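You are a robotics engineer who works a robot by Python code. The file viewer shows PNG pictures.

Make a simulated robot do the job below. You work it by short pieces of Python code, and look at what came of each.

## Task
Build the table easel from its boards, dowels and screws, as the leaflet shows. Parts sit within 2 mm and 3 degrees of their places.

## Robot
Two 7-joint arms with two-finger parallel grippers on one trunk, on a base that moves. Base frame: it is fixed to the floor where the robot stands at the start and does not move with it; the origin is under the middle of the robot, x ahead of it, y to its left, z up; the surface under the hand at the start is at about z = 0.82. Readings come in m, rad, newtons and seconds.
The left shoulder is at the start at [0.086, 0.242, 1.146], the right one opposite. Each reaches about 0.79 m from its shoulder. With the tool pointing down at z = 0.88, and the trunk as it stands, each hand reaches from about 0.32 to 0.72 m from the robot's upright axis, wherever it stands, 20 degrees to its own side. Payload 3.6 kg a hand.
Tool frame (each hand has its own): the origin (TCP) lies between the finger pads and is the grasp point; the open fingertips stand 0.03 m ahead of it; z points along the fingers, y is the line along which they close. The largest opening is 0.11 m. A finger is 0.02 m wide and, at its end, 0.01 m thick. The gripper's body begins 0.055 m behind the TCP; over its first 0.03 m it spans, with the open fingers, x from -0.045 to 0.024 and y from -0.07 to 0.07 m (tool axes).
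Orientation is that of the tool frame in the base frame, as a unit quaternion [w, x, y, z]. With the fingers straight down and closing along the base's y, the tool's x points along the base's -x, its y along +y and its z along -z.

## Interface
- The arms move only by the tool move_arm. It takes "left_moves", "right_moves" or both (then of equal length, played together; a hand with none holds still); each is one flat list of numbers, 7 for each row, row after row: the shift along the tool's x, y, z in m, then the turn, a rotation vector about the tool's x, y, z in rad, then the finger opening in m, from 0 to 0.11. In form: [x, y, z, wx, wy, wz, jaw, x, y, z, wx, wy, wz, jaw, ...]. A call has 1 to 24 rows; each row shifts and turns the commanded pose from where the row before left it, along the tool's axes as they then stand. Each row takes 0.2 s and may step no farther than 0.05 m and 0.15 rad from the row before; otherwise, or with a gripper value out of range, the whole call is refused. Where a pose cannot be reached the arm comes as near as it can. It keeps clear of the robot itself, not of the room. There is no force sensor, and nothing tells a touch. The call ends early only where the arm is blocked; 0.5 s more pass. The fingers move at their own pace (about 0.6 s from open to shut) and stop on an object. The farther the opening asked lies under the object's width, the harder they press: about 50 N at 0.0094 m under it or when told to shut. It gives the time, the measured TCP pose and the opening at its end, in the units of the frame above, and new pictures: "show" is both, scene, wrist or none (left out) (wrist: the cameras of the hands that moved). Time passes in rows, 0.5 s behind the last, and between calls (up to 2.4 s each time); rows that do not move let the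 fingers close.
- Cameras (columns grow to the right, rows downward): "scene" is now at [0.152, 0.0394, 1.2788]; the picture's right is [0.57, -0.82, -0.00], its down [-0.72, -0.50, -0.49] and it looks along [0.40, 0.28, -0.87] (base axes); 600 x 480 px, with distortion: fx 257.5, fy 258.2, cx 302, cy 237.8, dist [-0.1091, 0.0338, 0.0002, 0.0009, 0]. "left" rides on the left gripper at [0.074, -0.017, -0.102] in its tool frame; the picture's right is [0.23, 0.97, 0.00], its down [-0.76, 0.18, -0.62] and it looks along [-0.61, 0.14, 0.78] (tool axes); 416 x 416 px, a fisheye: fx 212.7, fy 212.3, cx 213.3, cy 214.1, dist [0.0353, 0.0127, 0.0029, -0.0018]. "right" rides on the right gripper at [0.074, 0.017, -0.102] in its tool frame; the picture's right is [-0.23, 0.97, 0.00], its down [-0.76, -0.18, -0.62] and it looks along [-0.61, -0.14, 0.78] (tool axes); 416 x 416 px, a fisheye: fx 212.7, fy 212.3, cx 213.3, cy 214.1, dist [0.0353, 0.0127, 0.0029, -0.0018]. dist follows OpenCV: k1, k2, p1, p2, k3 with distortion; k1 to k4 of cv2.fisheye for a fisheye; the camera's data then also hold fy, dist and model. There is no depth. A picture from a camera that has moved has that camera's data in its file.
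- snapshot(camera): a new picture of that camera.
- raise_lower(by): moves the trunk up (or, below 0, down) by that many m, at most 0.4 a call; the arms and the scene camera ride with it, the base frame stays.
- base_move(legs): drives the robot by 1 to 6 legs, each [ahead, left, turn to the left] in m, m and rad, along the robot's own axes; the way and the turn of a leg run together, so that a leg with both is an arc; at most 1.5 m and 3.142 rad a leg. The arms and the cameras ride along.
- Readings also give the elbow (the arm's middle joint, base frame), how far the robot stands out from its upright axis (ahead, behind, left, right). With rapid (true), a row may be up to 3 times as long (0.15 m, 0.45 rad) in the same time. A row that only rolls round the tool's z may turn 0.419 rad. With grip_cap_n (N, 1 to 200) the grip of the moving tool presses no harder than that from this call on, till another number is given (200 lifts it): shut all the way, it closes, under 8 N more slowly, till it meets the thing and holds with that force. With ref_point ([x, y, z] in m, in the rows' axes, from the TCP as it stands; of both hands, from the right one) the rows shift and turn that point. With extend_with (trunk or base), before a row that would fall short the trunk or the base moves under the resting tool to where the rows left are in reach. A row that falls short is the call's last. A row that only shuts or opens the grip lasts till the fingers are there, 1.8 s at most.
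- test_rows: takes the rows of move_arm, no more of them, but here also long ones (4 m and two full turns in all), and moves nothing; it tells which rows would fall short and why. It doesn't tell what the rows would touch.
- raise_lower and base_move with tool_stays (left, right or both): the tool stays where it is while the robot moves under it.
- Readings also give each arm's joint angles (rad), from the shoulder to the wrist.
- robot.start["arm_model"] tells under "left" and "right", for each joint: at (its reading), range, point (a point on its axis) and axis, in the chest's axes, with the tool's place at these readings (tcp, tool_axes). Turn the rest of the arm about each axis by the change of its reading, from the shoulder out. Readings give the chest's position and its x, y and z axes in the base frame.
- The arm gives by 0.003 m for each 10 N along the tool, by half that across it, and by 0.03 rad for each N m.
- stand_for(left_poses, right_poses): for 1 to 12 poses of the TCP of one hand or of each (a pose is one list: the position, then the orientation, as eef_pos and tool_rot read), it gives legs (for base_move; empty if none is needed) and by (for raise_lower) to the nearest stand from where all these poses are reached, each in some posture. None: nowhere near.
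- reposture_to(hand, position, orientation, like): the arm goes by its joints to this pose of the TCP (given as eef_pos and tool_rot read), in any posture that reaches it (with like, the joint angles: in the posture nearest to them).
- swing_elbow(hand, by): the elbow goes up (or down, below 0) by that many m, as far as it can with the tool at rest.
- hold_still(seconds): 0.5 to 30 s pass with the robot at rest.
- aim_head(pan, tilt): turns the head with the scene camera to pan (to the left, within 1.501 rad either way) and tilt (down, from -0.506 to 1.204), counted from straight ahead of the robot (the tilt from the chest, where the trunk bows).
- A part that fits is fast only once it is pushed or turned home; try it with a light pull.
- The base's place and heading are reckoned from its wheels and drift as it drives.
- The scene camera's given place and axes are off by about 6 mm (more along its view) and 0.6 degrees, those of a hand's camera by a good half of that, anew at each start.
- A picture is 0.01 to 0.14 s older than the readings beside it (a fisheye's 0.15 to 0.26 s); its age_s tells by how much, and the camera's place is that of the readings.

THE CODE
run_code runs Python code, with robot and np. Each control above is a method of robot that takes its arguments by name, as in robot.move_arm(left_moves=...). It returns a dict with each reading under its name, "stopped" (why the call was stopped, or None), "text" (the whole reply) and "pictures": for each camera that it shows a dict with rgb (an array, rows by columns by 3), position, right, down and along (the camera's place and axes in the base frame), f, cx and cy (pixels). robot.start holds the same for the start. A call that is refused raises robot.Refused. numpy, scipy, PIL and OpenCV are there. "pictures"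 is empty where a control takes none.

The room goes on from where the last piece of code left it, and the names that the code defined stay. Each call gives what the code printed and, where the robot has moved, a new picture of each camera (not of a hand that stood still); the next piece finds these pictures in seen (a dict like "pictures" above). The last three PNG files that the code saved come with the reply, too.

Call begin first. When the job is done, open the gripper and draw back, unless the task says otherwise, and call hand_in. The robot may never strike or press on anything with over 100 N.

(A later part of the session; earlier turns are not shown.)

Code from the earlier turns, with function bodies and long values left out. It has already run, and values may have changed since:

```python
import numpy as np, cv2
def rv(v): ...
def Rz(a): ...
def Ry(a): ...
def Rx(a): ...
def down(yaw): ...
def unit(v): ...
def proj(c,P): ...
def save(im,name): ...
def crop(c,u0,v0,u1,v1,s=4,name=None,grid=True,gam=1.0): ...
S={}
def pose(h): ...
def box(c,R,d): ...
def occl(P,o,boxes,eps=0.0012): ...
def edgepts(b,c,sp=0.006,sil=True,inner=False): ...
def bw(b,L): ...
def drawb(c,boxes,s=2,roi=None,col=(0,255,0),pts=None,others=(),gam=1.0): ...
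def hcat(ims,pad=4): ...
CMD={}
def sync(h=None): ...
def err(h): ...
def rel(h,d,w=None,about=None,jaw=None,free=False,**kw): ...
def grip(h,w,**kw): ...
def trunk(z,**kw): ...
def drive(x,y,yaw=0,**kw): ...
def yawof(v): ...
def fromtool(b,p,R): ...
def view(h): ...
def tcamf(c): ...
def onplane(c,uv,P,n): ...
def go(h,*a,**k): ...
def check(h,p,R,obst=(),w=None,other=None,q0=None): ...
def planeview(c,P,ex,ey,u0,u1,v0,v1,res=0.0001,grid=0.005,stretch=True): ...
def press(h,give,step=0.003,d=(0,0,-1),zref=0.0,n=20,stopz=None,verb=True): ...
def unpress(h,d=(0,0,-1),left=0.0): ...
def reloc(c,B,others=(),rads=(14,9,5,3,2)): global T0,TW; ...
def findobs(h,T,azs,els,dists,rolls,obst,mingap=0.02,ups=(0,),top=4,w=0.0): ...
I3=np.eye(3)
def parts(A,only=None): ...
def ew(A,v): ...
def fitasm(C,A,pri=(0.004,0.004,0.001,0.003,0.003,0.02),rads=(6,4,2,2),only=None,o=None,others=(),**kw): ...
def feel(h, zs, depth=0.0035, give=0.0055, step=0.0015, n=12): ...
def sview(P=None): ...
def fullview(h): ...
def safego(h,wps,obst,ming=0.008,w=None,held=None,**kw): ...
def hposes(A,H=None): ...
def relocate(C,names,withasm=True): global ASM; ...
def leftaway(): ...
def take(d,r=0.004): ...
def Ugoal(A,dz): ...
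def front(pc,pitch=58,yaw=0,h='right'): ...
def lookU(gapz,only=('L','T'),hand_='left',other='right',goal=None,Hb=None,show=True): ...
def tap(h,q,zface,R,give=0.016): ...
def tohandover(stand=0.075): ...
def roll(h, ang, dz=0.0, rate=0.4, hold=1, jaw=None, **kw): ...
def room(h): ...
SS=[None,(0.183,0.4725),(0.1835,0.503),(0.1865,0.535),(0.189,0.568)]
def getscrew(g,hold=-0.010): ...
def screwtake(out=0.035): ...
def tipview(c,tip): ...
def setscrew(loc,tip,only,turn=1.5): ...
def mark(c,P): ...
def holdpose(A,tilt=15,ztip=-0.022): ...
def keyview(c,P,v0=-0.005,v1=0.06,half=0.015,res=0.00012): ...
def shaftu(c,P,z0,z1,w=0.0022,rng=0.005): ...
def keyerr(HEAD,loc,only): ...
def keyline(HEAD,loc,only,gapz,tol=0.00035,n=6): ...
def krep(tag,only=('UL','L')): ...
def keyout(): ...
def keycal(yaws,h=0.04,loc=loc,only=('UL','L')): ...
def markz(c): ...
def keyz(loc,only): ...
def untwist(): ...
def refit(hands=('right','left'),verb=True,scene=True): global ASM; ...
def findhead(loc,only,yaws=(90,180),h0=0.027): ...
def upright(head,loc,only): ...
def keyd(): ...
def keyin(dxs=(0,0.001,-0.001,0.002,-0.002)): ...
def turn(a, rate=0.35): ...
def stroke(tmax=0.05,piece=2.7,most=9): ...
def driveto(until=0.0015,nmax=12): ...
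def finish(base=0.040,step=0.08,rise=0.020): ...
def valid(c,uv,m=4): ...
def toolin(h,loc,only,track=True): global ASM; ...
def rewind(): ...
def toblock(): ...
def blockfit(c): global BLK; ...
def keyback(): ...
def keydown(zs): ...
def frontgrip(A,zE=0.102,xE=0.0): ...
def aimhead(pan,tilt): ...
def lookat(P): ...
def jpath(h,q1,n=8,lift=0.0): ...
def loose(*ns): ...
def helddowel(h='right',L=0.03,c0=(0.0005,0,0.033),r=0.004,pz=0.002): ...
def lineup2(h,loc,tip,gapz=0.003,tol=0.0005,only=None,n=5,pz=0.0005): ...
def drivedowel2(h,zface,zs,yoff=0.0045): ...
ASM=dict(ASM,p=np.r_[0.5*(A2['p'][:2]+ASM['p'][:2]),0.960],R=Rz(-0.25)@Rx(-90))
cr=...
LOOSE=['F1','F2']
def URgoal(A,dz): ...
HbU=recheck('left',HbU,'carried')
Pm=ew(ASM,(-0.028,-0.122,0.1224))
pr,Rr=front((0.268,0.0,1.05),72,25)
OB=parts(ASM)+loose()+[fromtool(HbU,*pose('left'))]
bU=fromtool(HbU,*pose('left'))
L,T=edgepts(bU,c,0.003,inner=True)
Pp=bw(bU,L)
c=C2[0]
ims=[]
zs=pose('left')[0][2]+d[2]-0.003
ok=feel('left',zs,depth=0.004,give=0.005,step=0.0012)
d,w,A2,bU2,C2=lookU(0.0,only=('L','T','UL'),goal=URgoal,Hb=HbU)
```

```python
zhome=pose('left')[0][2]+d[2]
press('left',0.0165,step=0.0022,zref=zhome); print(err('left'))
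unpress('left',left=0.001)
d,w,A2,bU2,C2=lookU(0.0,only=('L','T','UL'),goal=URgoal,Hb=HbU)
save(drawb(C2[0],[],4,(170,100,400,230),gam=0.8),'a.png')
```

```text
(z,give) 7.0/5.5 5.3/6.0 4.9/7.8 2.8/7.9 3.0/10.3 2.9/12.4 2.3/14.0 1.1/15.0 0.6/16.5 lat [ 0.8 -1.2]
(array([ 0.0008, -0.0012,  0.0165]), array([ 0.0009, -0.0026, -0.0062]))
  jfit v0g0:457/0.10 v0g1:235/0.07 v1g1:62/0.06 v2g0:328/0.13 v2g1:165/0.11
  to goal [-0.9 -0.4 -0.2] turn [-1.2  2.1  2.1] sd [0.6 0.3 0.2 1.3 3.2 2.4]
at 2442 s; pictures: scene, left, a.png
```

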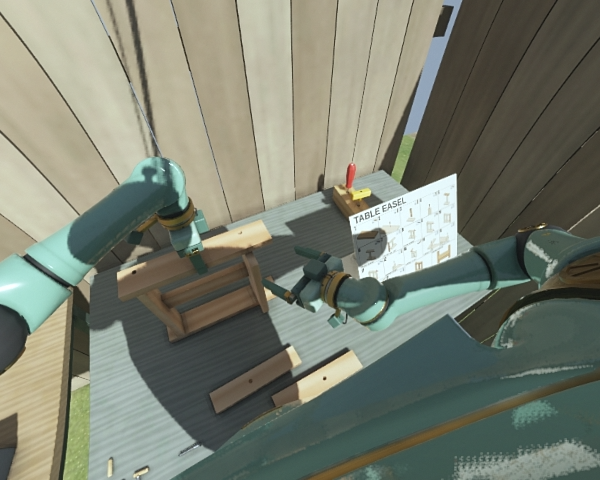

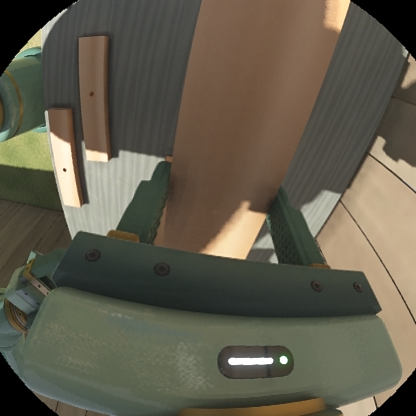

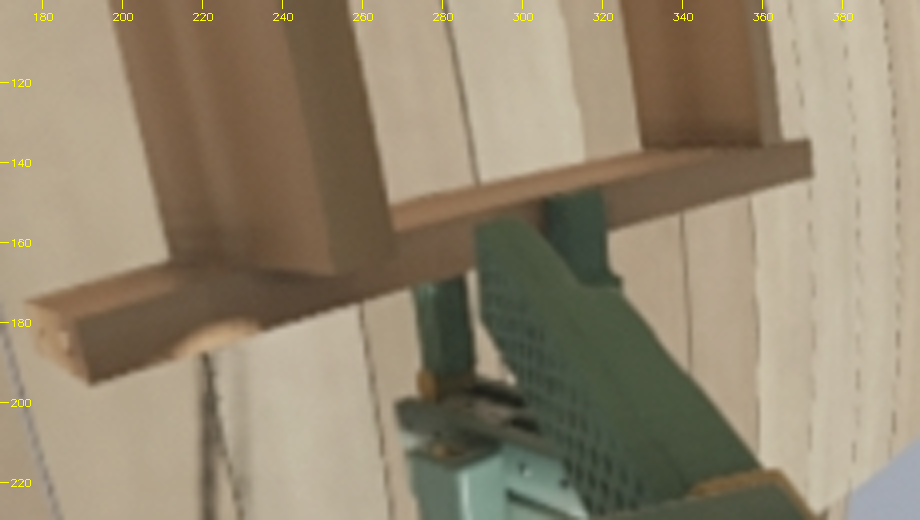

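```python
grip('left',0.096); sync('left'); rel('left',(0,0,0.06),step=0.02,free=True)
ASM=dict(ASM,p=np.r_[A2['p'][:2],0.960],R=Rz(yawof(A2['R'][:,0]))@Rx(-90),has=['L','M','T','UL','UR']); print(ASM['p'],yawof(ASM['R'][:,0]))
safego('right',[((0.34,-0.02,1.14),Rz(25)@Ry(-35)@down(0),0.0),((0.40,-0.03,1.21),down(25))],parts(ASM),ming=0.015,w=0.05)
tap('left',ew(ASM,(-0.022,-0.14,0.2448)),1.100,down(-60))
safego('left',[((0.40,0.45,1.2),down(-30),0.022)],parts(ASM))
tap('right',ew(ASM,(-0.022,-0.14,0.0)),1.100,down(35))
cr=fullview('right'); cl=fullview('left'); cs=sview((0.5,0.2,1.0))
save(drawb(cr,parts(ASM),2,(0,0,416,416),gam=0.8),'a.png')
```

```text
[0.5183 0.0979 0.96  ] -0.08370651752598818
  path: parts 0.046 other hand 0.122 table 0.213 arm 0.152 ik 0.0100 [ 1.47  0.9  -1.49  2.04  2.13 -1.95  1.33]
TEST: right hand would fall short: row 5 (row 5: joint 4 at its end (1 is at the shoulder); short by 0.009 m and 0.052 rad; another posture of the arm reaches the last pose; with extend_with the robot looks for a place from which the rows are in reach)
Traceback (most recent call last):
  File "code291", line 3, in <module>
    safego('right',[((0.34,-0.02,1.14),Rz(25)@Ry(-35)@down(0),0.0),((0.40,-0.03,1.21),down(25))],parts(ASM),ming=0.015,w=0.05)
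    ~~~~~~^^^^^^^^^^^^^^^^^^^^^^^^^^^^^^^^^^^^^^^^^^^^^^^^^^^^^^^^^^^^^^^^^^^^^^^^^^^^^^^^^^^^^^^^^^^^^^^^^^^^^^^^^^^^^^^^^^^^
RuntimeError: falls short
at 2444 s; pictures: scene, left
```

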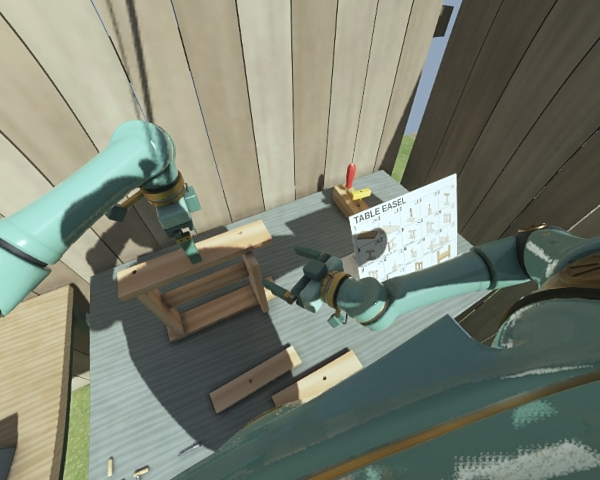

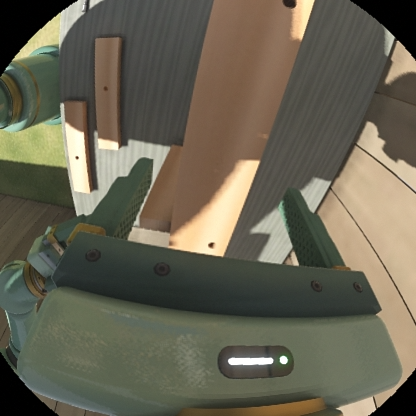

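```python
safego('right',[((0.385,-0.01,1.14),Rz(25)@Ry(-40)@down(0),0.0),((0.41,-0.03,1.21),down(25))],parts(ASM),ming=0.015,w=0.05)
tap('left',ew(ASM,(-0.022,-0.14,0.2448)),1.100,down(-60))
safego('left',[((0.40,0.45,1.2),down(-30),0.022)],parts(ASM))
tap('right',ew(ASM,(-0.022,-0.14,0.0)),1.100,down(35))
cr=fullview('right'); cl=fullview('left'); cs=sview((0.5,0.2,1.0))
save(drawb(cr,parts(ASM),2,(0,0,416,416),gam=0.8),'a.png')
```

```text
path: parts 0.040 other hand 0.120 table 0.214 arm 0.149 ik 0.0000 [ 1.49  0.88 -1.51  1.99  2.13 -1.93  1.3 ]
  (z,give) 2.4/0.9 1.2/2.2 1.2/4.7 1.2/7.2 -0.4/8.1 -0.5/10.5 -0.5/13.0 -0.5/15.5 lat [-0.1  0.1]
  path: parts 0.052 other hand 0.248 table 0.332 arm 0.217 ik 0.0000 [ 1.31  1.   -1.33  2.03  2.11 -2.02  1.15]
  (z,give) 2.1/0.6 0.1/1.1 0.1/3.6 0.1/6.1 -0.0/8.5 -0.1/10.9 -0.1/13.4 -0.2/15.8 lat [0.5 0. ]
at 2468 s; pictures: scene, right, left, a.png
```

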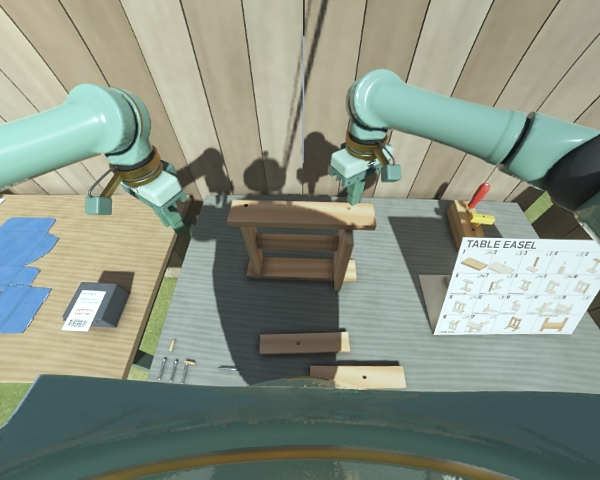

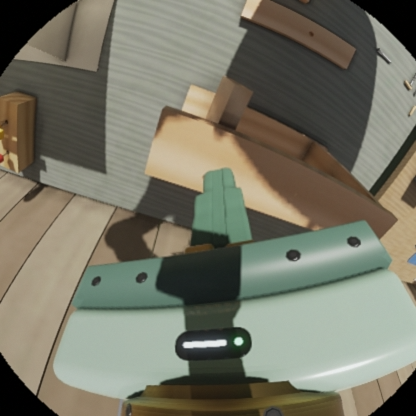

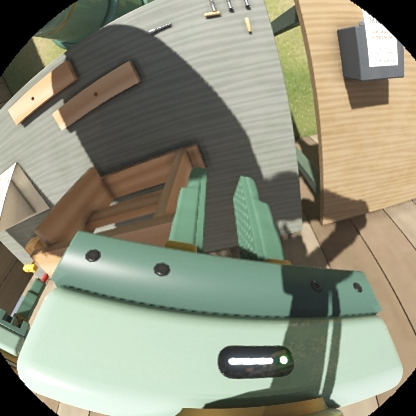

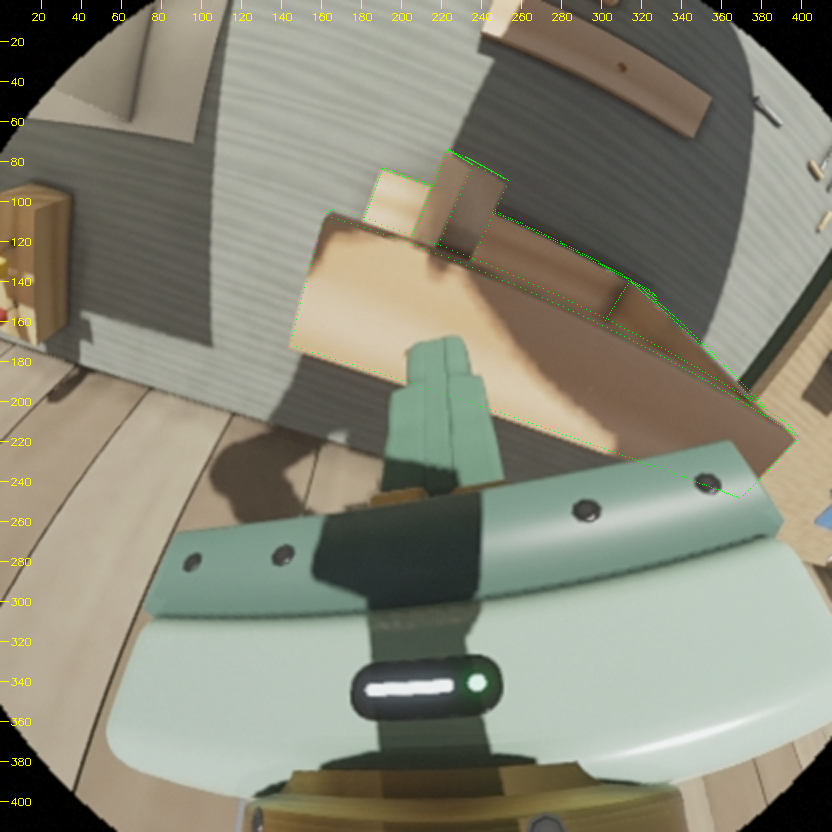

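```python
safego('right',[((0.45,0.05,1.25),down(35),0.024)],parts(ASM))
trunk(1.45); drive(0,0.22,10)
safego('left',[((0.33,0.44,1.17),down(-10))],parts(ASM)+loose())
cl=fullview('left'); relocate(cl,LOOSE)
safego('left',[((0.25,0.49,1.03),down(0))],parts(ASM)+loose())
im=getscrew(SS[2]); save(im,'rod.png')
tohandover(0.085); d,im=screwtake(); save(im,'a.png'); print(d)
```

```text
path: parts 0.064 other hand 0.230 table 0.344 arm 0.234 ik 0.0000 [ 1.59  0.59 -1.51  1.77  2.25 -2.    1.23]
  path: parts 0.148 other hand 0.168 table 0.320 arm 0.186 ik 0.0000 [ 1.37  0.73 -1.61  2.05  1.89 -1.78  1.53]
  fit n 68/69 med 0.14 in 0.96 e [ 0.3 -5.9 -0.2 -0.   0.1 -9.2] sd [0.3 0.9 1.  2.  2.  6.8]
  path: parts 0.158 other hand 0.180 table 0.180 arm 0.194 ik 0.0000 [ 1.    0.9  -1.71  2.07  1.37 -1.49  1.55]
 rod [0.1903 0.5098 0.824 ] 0.0 0.26
 picked; off by [0.5 0.8 0.7] width 0.0051
  path: parts 0.123 other hand 0.099 table 0.059 arm 0.182 ik 0.0000 [ 1.11  0.67 -1.31  1.95  1.83 -1.09 -0.16]
 head by arm [-0.1 -2.2 50.2] by eye [ 0.4 -1.2 50.2] 0.25
[-0.0034  0.0224 -0.0242]
at 2489 s; pictures: scene, right, left, rod.png, a.png
```

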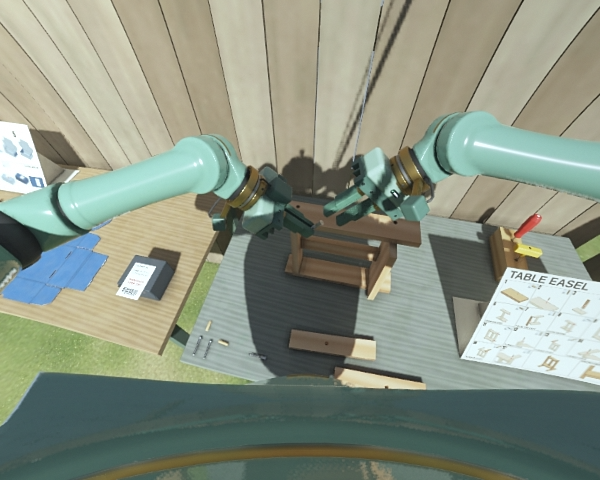

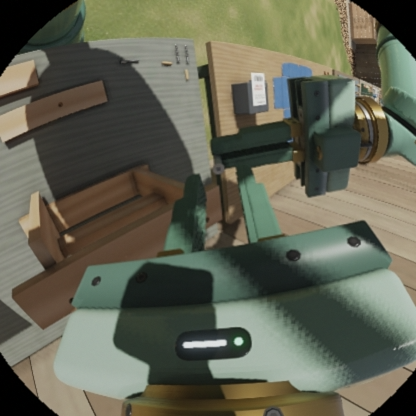

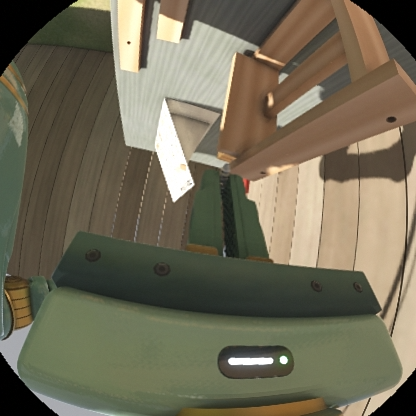

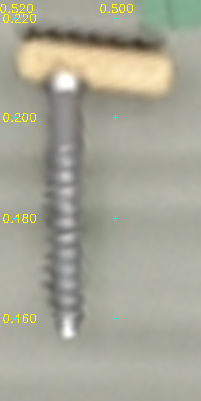

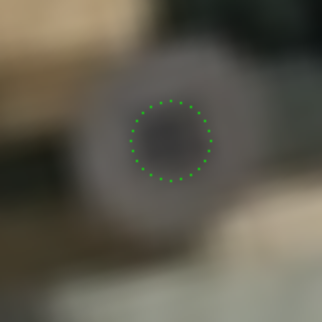

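```python
take(d); leftaway()
locT=(0.0061,-0.140,0.2448); locL=(0.0061,-0.140,0.0)
P=ew(ASM,locL); Rr=down(35)
safego('right',[((0.43,0.22,1.24),Rr),((P[0],P[1]+0.01,1.215),Rr)],parts(ASM),step=0.03,hold=2,held=[box((0,0,0.045),I3,(0.008,0.008,0.052))])
cr=fullview('right'); cl=fullview('left')
A2=fitasm([cr],ASM,pri=(0.008,0.008,0.0005,0.002,0.002,0.02),rads=(12,8,5,3,2),inner=True); print(A2['p'],yawof(A2['R'][:,0]))
save(drawb(cr,parts(A2),2,(0,0,416,416),gam=0.8),'a.png')
tipS=np.array([0.0008,-0.0007,0.068])
save(drawb(cr,[],8,(180,120,260,210),gam=0.7,pts=[cr['tp']+cr['tR']@tipS,cr['tp']+cr['tR']@(tipS-[0,0,0.051])]),'b.png')
```

```text
taken 0.0085
  path: parts 0.138 other hand 0.047 table 0.270 arm 0.163 ik 0.0000 [ 1.2   0.83 -1.6   2.09  1.71 -1.72  1.63]
  path: parts 0.044 other hand 0.115 table 0.324 arm 0.186 ik 0.0000 [ 1.65  0.64 -1.81  1.52  2.13 -1.64  0.93]
  fit n 592/618 med 0.24 in 0.82 e [-0.4  8.3  0.2 -1.8 -1.   8.3] sd [0.1 0.2 0.4 1.2 0.7 0.8]
[0.5188 0.1063 0.9604] 0.38921186932517
at 2501 s; pictures: scene, right, left, a.png, b.png
```

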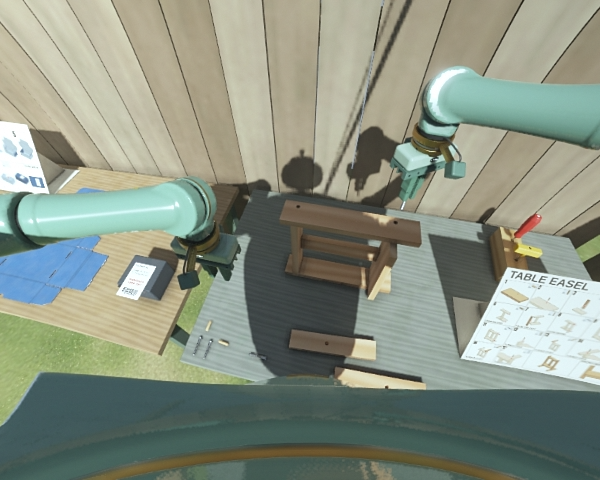

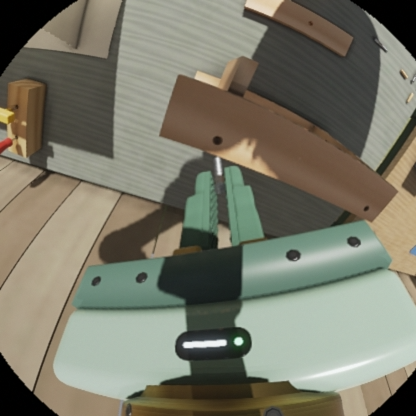

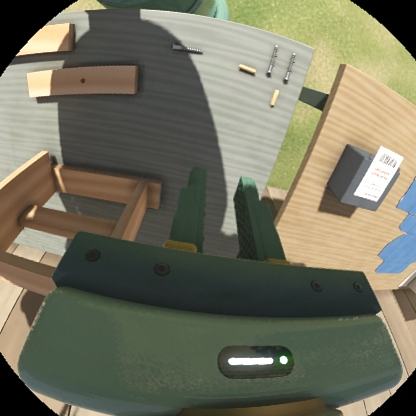

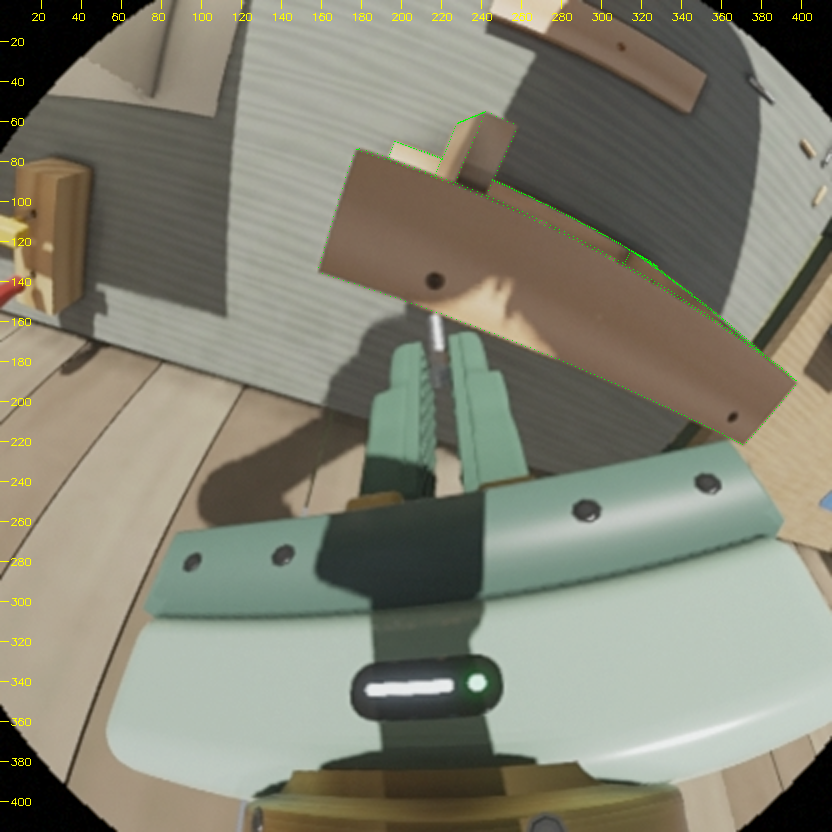

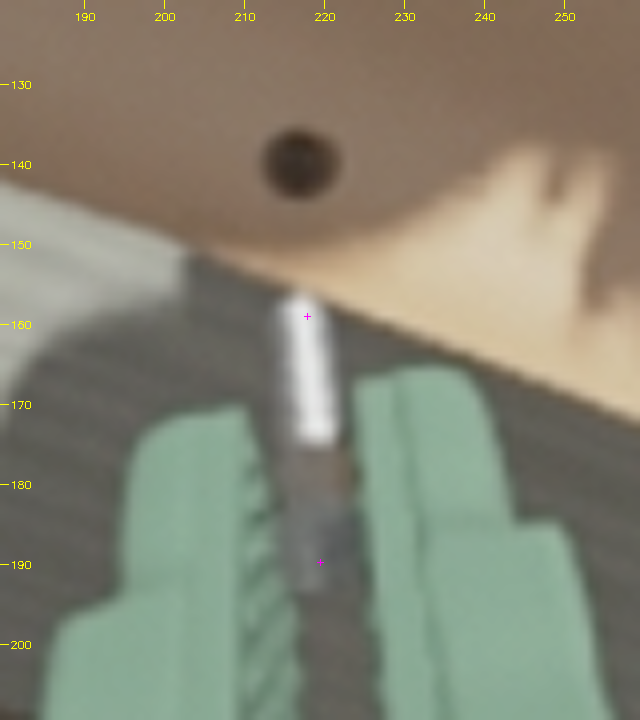

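```python
reloc(cr,parts(ASM),loose())
cr=fullview('right'); A2=fitasm([cr],ASM,pri=(0.004,0.004,0.0005,0.002,0.002,0.02),rads=(5,3,2),inner=True); print(A2['p'],yawof(A2['R'][:,0]))
P=ew(ASM,locL)
go('right',[(P+[0,0,tipS[2]+0.015],down(35))],step=0.02,hold=2)
print(setscrew(locL,tipS,['UR','L']))
cs=sview(P); u,v=proj(cs,P)[0].astype(int); save(crop(cs,u-50,v-60,u+50,v+30,7,gam=0.7),'a.png')
```

```text
fit n 375/392 med 0.19 in 0.90 e [-0.1  8.2 -0.  -2.1 -0.4  6.5] sd [0.1 0.2 0.5 1.2 0.9 0.9]
  fit n 592/618 med 0.23 in 0.83 e [-0.4  0.1  0.2 -1.9 -1.   1.6] sd [0.1 0.2 0.4 1.2 0.7 0.8]
[0.5181 0.098  0.9604] 0.009628488683858105
  hole from tip [ -2.3   1.  -16.4]
  hole from tip [ 0.7  0.  -3.8]
  hole from tip [-0.5  0.1 -4. ]
  depth/give -1.7/0.8 2.4/-1.3 4.5/-1.4 4.5/0.6 7.6/-0.5 8.2/0.9 11.5/-0.4 12.8/0.3 14.3/0.8 16.9/0.2 17.5/1.6 17.7/3.4 17.9/5.2
(array([0.0001, 0.0019, 0.0028]), array([0.0039, 0.0016, 0.0064])) 1.0999999999998789
True
at 2517 s; pictures: scene, right, a.png
```

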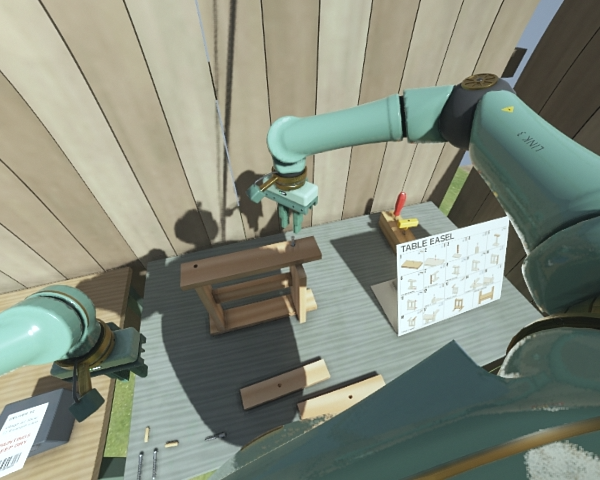

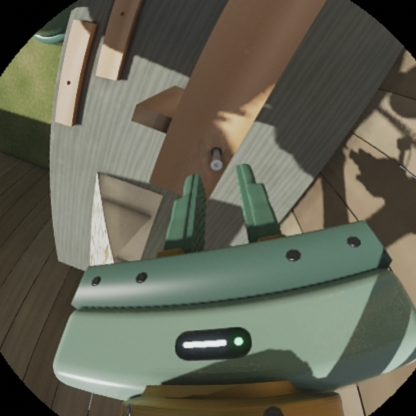

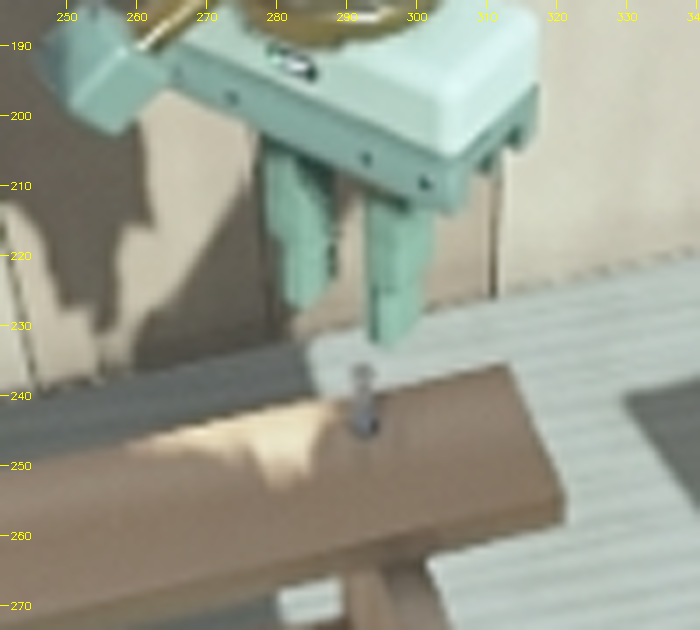

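```python
SCR=[box(ew(ASM,locL)+[0,0,0.016],I3,(0.01,0.01,0.034))]
safego('right',[((0.47,0.10,1.26),down(35),0.024)],parts(ASM)+SCR)
safego('left',[((0.25,0.51,1.03),down(0))],parts(ASM)+loose())
im=getscrew(SS[3]); save(im,'rod.png')
tohandover(0.085); d,im=screwtake(); save(im,'a.png'); print(d)
```

```text
path: parts 0.030 other hand 0.242 table 0.343 arm 0.200 ik 0.0001 [ 1.72  0.74 -1.76  1.79  2.2  -1.76  1.14]
  path: parts 0.153 other hand 0.288 table 0.180 arm 0.229 ik 0.0000 [ 0.95  0.97 -1.64  2.06  1.37 -1.47  1.45]
 rod [0.1929 0.5362 0.824 ] 0.0 0.22
 picked; off by [1.  0.7 0.4] width 0.0054
  path: parts 0.124 other hand 0.095 table 0.059 arm 0.178 ik 0.0000 [ 1.07  0.66 -1.26  1.94  1.82 -1.14 -0.15]
 head by arm [ 0.3  2.  48.7] by eye [ 0.5  1.3 48.7] 0.22
[-0.0039  0.0229 -0.0215]
at 2535 s; pictures: scene, right, left, rod.png, a.png
```

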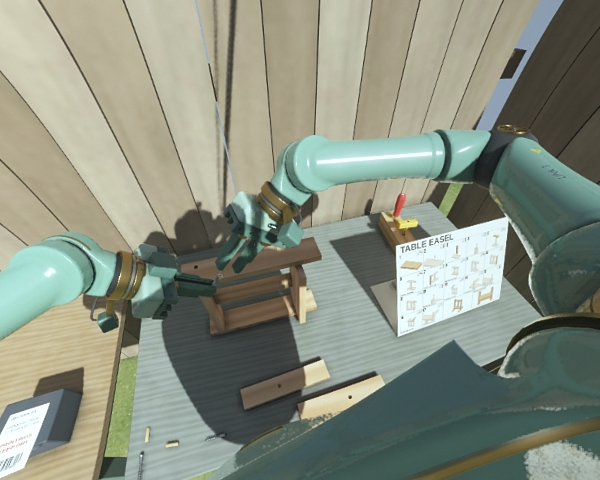

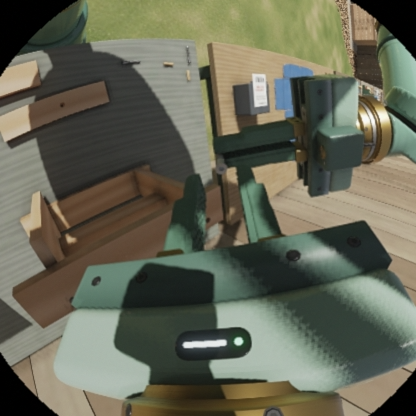

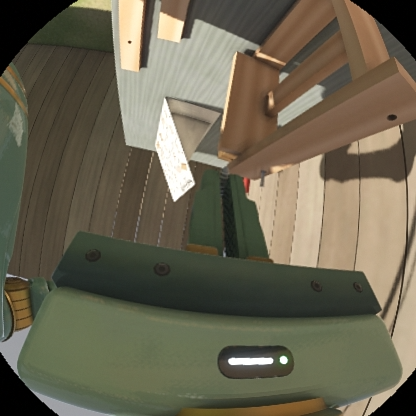

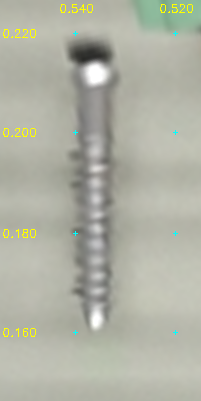

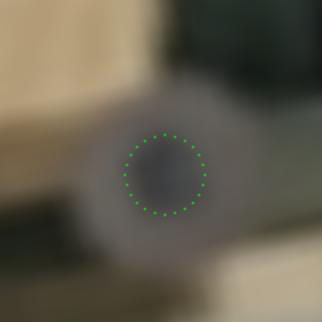

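```python
take(d); leftaway()
P=ew(ASM,locT); Rr=down(60)
safego('right',[((0.43,0.29,1.24),Rr),((P[0],P[1],1.205),Rr),(P+[0,0,tipS[2]+0.02],Rr)],parts(ASM)+SCR,step=0.03,hold=2,held=[box((0,0,0.045),I3,(0.008,0.008,0.052))])
cr=fullview('right')
save(drawb(cr,[],8,(180,120,260,210),gam=0.7,pts=[cr['tp']+cr['tR']@tipS,cr['tp']+cr['tR']@(tipS-[0,0,0.051])]),'b.png')
print(setscrew(locT,tipS,['UR','T']))
cs=sview(P); u,v=proj(cs,P)[0].astype(int); save(crop(cs,u-50,v-60,u+50,v+30,7,gam=0.7),'a.png')
```

```text
taken 0.0084
  path: parts 0.138 other hand 0.045 table 0.270 arm 0.167 ik 0.0000 [ 1.15  0.85 -1.56  2.09  1.69 -1.73  1.61]
  path: parts 0.017 other hand 0.090 table 0.297 arm 0.128 ik 0.0002 [ 1.49 -0.17 -1.72  0.65  2.14 -1.71  0.47]
  hole from tip [ -0.7  -1.2 -19.3]
  hole from tip [ 0.1  0.3 -4.1]
  depth/give -3.9/1.1 -1.7/0.9 -0.2/1.4 -0.2/3.4 -0.1/5.3
not through
False
at 2554 s; pictures: scene, right, left, b.png, a.png
```

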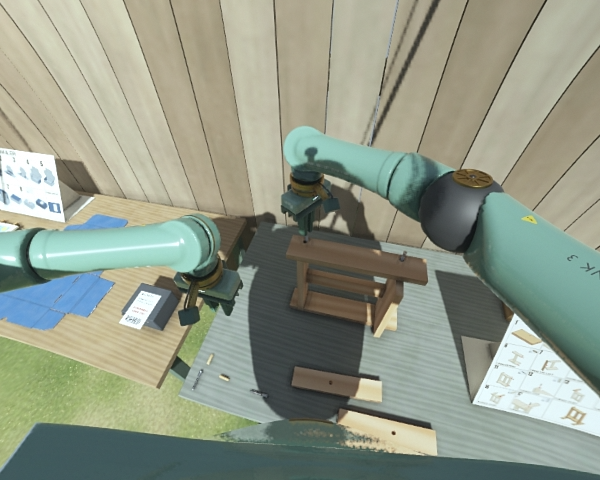

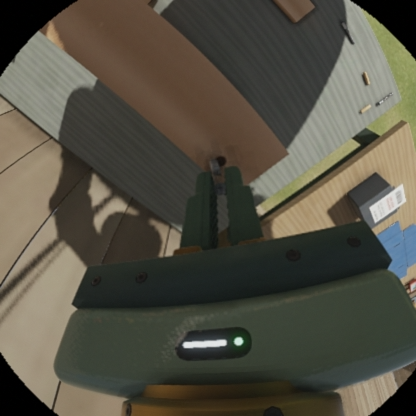

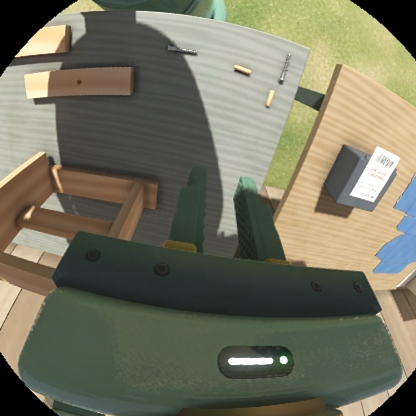

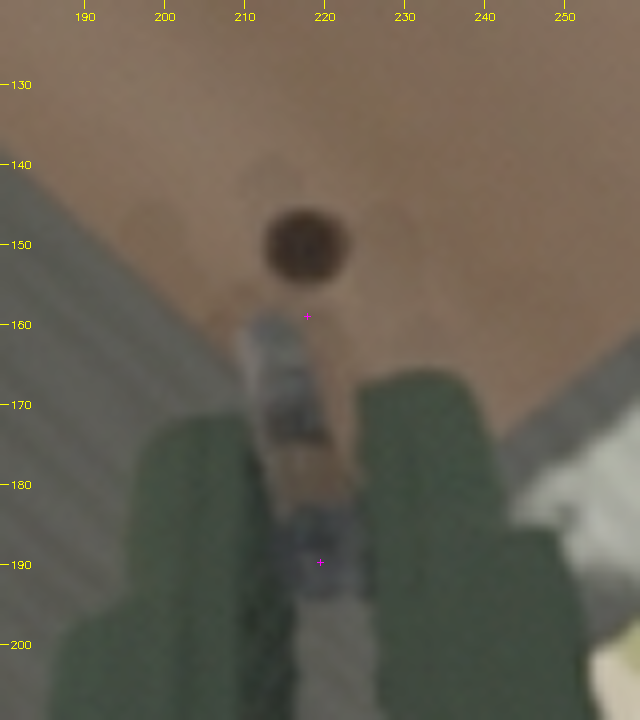

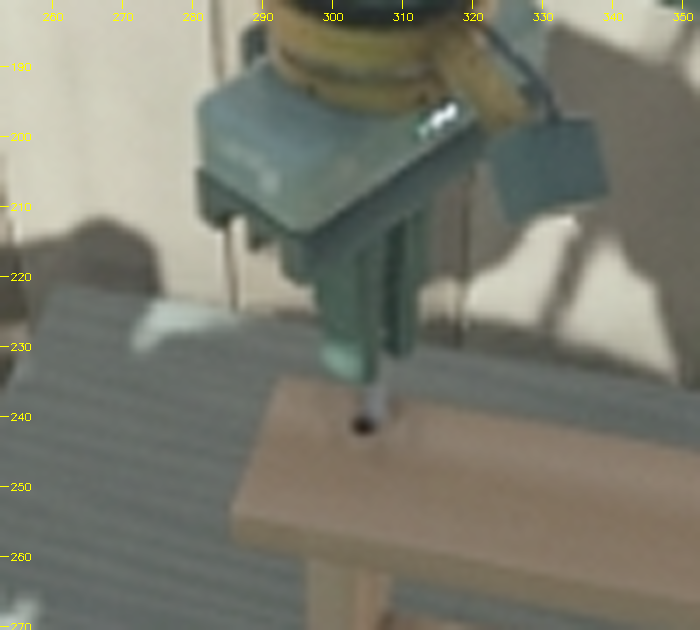

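```python
unpress('right'); rel('right',(0,0,0.022),hold=2)
cr=fullview('right'); cs=sview()
save(drawb(cr,[],8,(180,120,260,210),gam=0.6,pts=[cr['tp']+cr['tR']@tipS,cr['tp']+cr['tR']@(tipS-[0,0,0.051])]),'b.png')
u,v=proj(cs,P)[0].astype(int); save(crop(cs,u-30,v-45,u+30,v+15,10,gam=0.7),'a.png'); print(S['right_width'])
```

```text
0.0084
at 2555 s; pictures: scene, right, b.png, a.png
```

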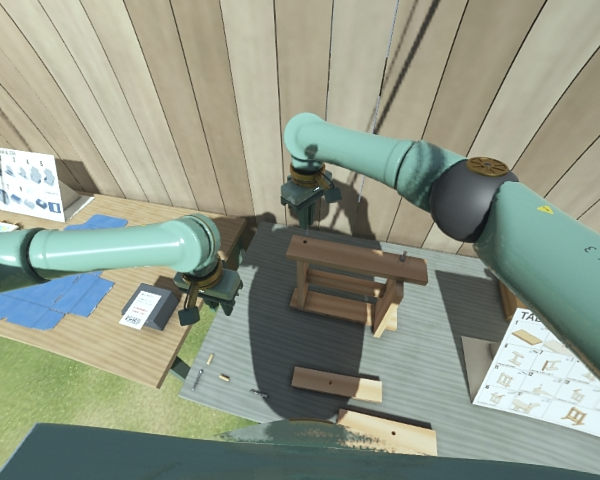

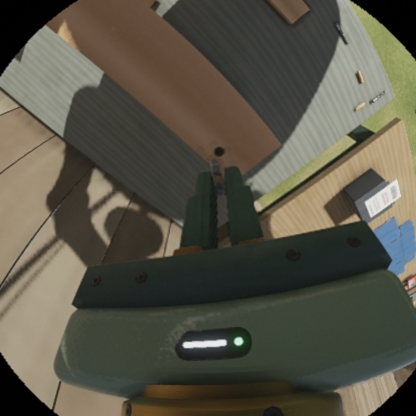

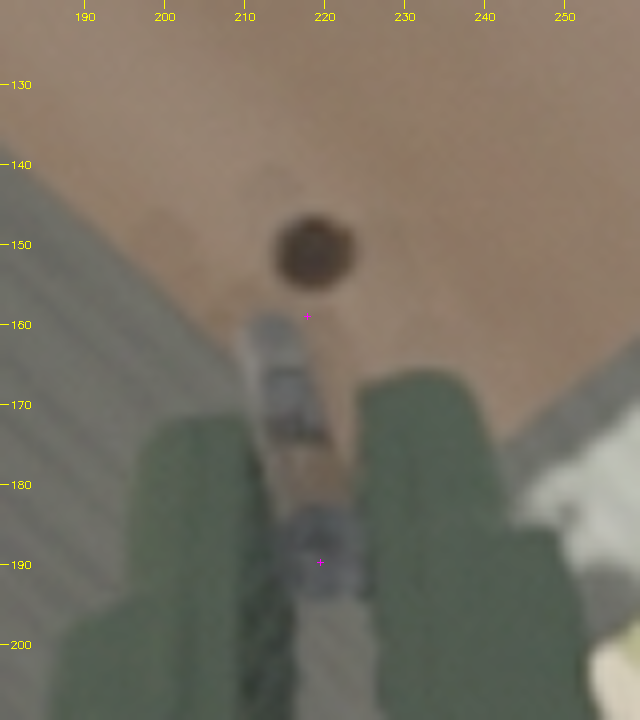

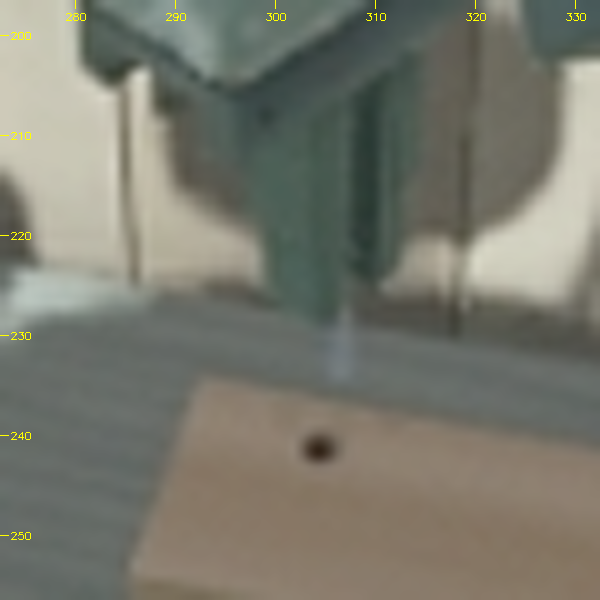

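```python
ct=tcamf(cr); t2=onplane(ct,(213.7,161.3),(0,0,0.068),(0,0,1))[0]; hd=np.array([0.0008,0,0.0175]); a=unit(t2-hd); print(t2,a)
Rr=down(60); wv=np.cross(Rr@a,[0,0,-1]); Rr2=rv(wv)@Rr; print(Rr2@a)
go('right',[(P+[0,0,0.010]-Rr2@t2,Rr2)],step=0.015,hold=2)
d,A2,c=lineup2('right',locT,t2,gapz=0.003,only=['UR','T'],tol=0.0007,n=3)
save(crop(c,180,120,260,210,8,gam=0.6),'b.png')
zs=P[2]-(Rr2@t2)[2]
feel('right',zs,depth=0.03,give=0.0042,step=0.002,n=18); print(zs-pose('right')[0][2],err('right'))
c=view('right'); save(crop(c,180,120,260,210,8,gam=0.6),'a.png')
```

```text
[-0.0004 -0.0048  0.068 ] [-0.0241 -0.0946  0.9952]
[ 0.0002 -0.     -1.    ]
  hole from tip [ -0.4  -0.2 -10. ] z 1.0
  hole from tip [-0.1 -1.1 -4.1] z 1.2
  hole from tip [-0.2 -0.7 -2.4] z 0.5
  depth/give -1.2/0.8 0.7/0.9 2.6/1.0 2.6/3.0 2.6/5.0
0.00263994471176332 (array([ 0.0003, -0.0005,  0.005 ]), array([ 0.003 , -0.0034, -0.0022]))
at 2560 s; pictures: scene, right, b.png, a.png
```

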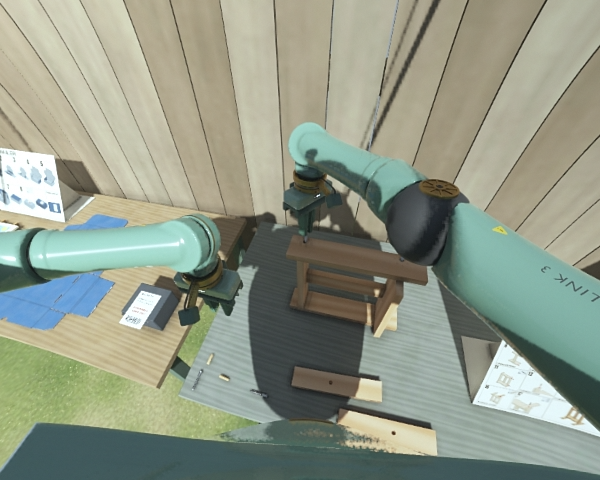

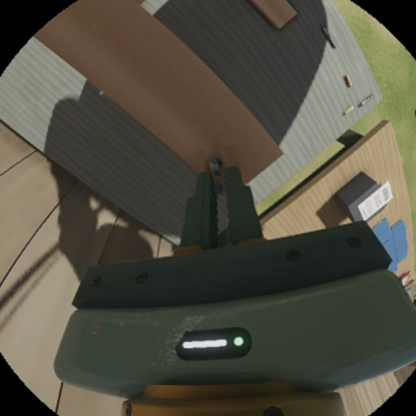

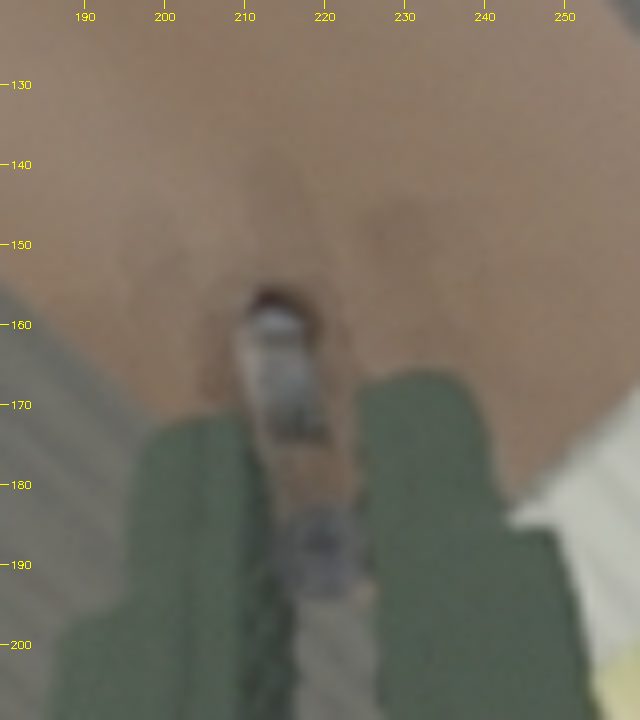

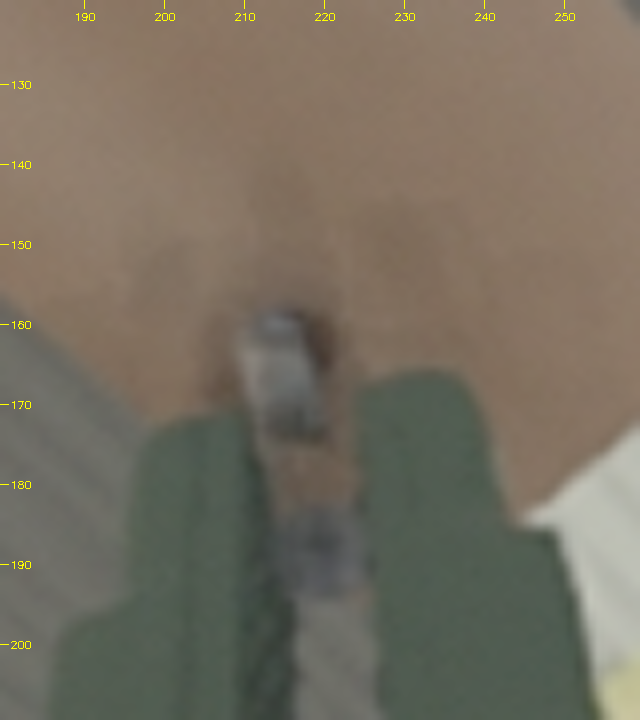

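```python
rel('right',(0,0,0.0055),hold=1); Ry_=CMD['right'][1][:,1]*[1,1,0]
rel('right',Ry_*0.0013,hold=2)
feel('right',zs,depth=0.03,give=0.0042,step=0.002,n=18); print(zs-pose('right')[0][2],err('right'))
c=view('right'); save(crop(c,180,120,260,210,8,gam=0.6),'a.png')
```

```text
depth/give 3.4/0.7 4.6/1.5 5.1/3.0 5.1/5.0
0.005139944711763267 (array([-0.0002,  0.0018,  0.005 ]), array([ 0.0058, -0.0047,  0.002 ]))
at 2564 s; pictures: scene, right, a.png
```

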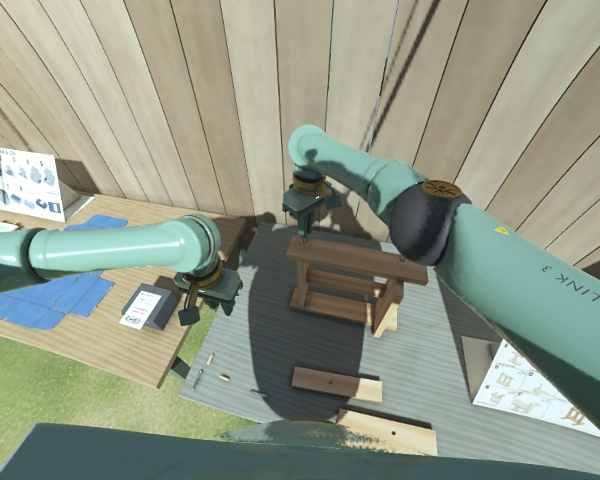

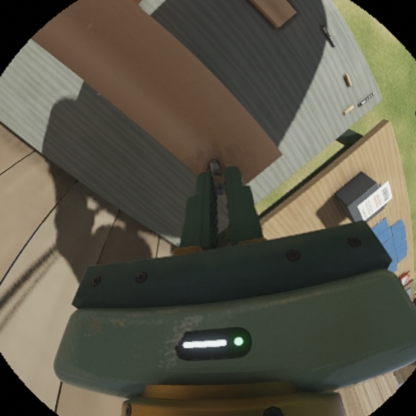

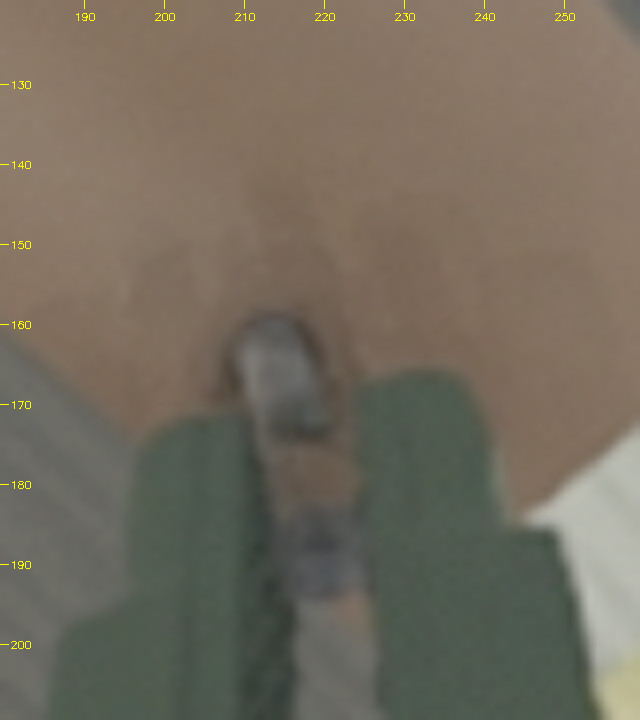

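```python
e=err('right')[0]; rel('right',(e[0]*0.7,e[1]*0.7,e[2]-0.001),hold=2); print(err('right'))
r=findobs('left',P+[0,0,0.015],(-45,-60,-75,-90),(10,20,30),(0.17,0.2,0.23),(0,-30,30),parts(ASM)+loose(),w=0.03)
for x in r: print(x)
cs=sview(); ex=unit(np.cross(P-cs['position'],[0,0,1])); save(planeview(cs,P,ex,(0,0,1),-0.03,0.03,-0.015,0.06,0.00015),'a.png'); print(ex)
```

```text
(array([-0.0001,  0.0008,  0.0013]), array([ 0.0006, -0.0024,  0.0023]))
(np.float64(-0.06), -45, 10, 0.23, 30, 0, np.float64(0.026), array([ 0.8,  0.9, -1.3,  1.9, -0. ,  0. ,  0.5]))
(np.float64(-0.07), -45, 10, 0.23, -30, 0, np.float64(0.024), array([ 1.3,  0.9, -2. ,  1.6,  0.9,  0.5,  0.7]))
(np.float64(-0.29), -60, 10, 0.23, -30, 0, np.float64(0.028), array([ 0.7,  0.6, -0.8,  1.2,  2.6, -1. , -0.7]))
(np.float64(-0.33), -75, 20, 0.23, -30, 0, np.float64(0.023), array([ 1. ,  0.4, -0.9,  0.8,  2.6, -1.5, -0.6]))
(np.float64(-0.06), -45, 10, 0.23, 30, 0, np.float64(0.026), array([ 0.8,  0.9, -1.3,  1.9, -0. ,  0. ,  0.5]))
(np.float64(-0.07), -45, 10, 0.23, -30, 0, np.float64(0.024), array([ 1.3,  0.9, -2. ,  1.6,  0.9,  0.5,  0.7]))
(np.float64(-0.29), -60, 10, 0.23, -30, 0, np.float64(0.028), array([ 0.7,  0.6, -0.8,  1.2,  2.6, -1. , -0.7]))
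(np.float64(-0.33), -75, 20, 0.23, -30, 0, np.float64(0.023), array([ 1. ,  0.4, -0.9,  0.8,  2.6, -1.5, -0.6]))
[ 0.2301 -0.9732  0.    ]
at 2565 s; pictures: scene, a.png
```

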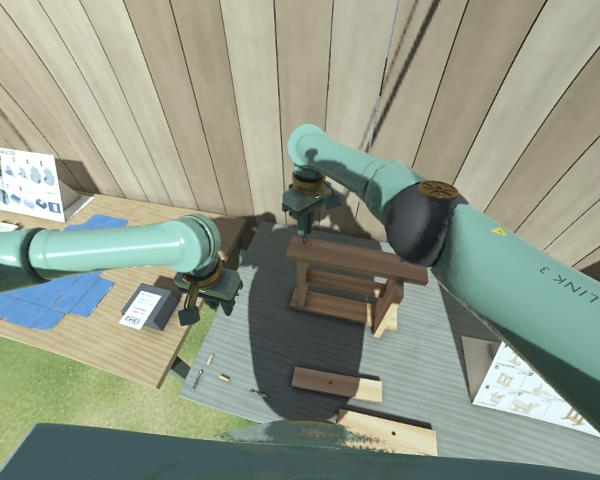

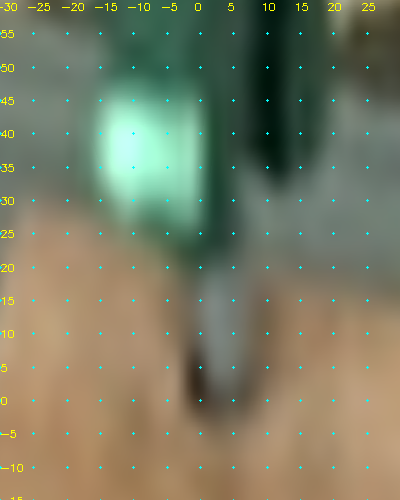

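```python
def feelfollow(h,zs,depth,give=0.0042,step=0.0015,n=20):
    log=[]
    for i in range(n):
        e=err(h)[0]; lat=e[:2]*0.6*(np.hypot(*e[:2])>0.0008)
        rel(h,(lat[0],lat[1],-step),hold=1); e=err(h)[0]; dz=zs-pose(h)[0][2]; log.append('%.1f/%.1f'%(dz*1e3,e[2]*1e3))
        if dz>depth or e[2]>give: break
    print('  depth/give',' '.join(log),'lat',(e[:2]*1e3).round(1)); return dz
rel('right',(0,0.0008,0.0012),hold=2)
dep=feelfollow('right',zs,0.03)
c=view('right'); save(crop(c,180,120,260,210,8,gam=0.6),'a.png')
```

```text
depth/give 4.4/2.0 6.7/1.2 8.2/1.2 9.4/1.5 10.1/2.3 12.8/1.1 14.5/0.9 15.0/1.9 18.1/0.3 18.6/1.3 18.1/3.3 20.2/2.7 20.4/4.0 20.6/5.3 lat [-0.5 -0.3]
at 2573 s; pictures: scene, right, a.png
```

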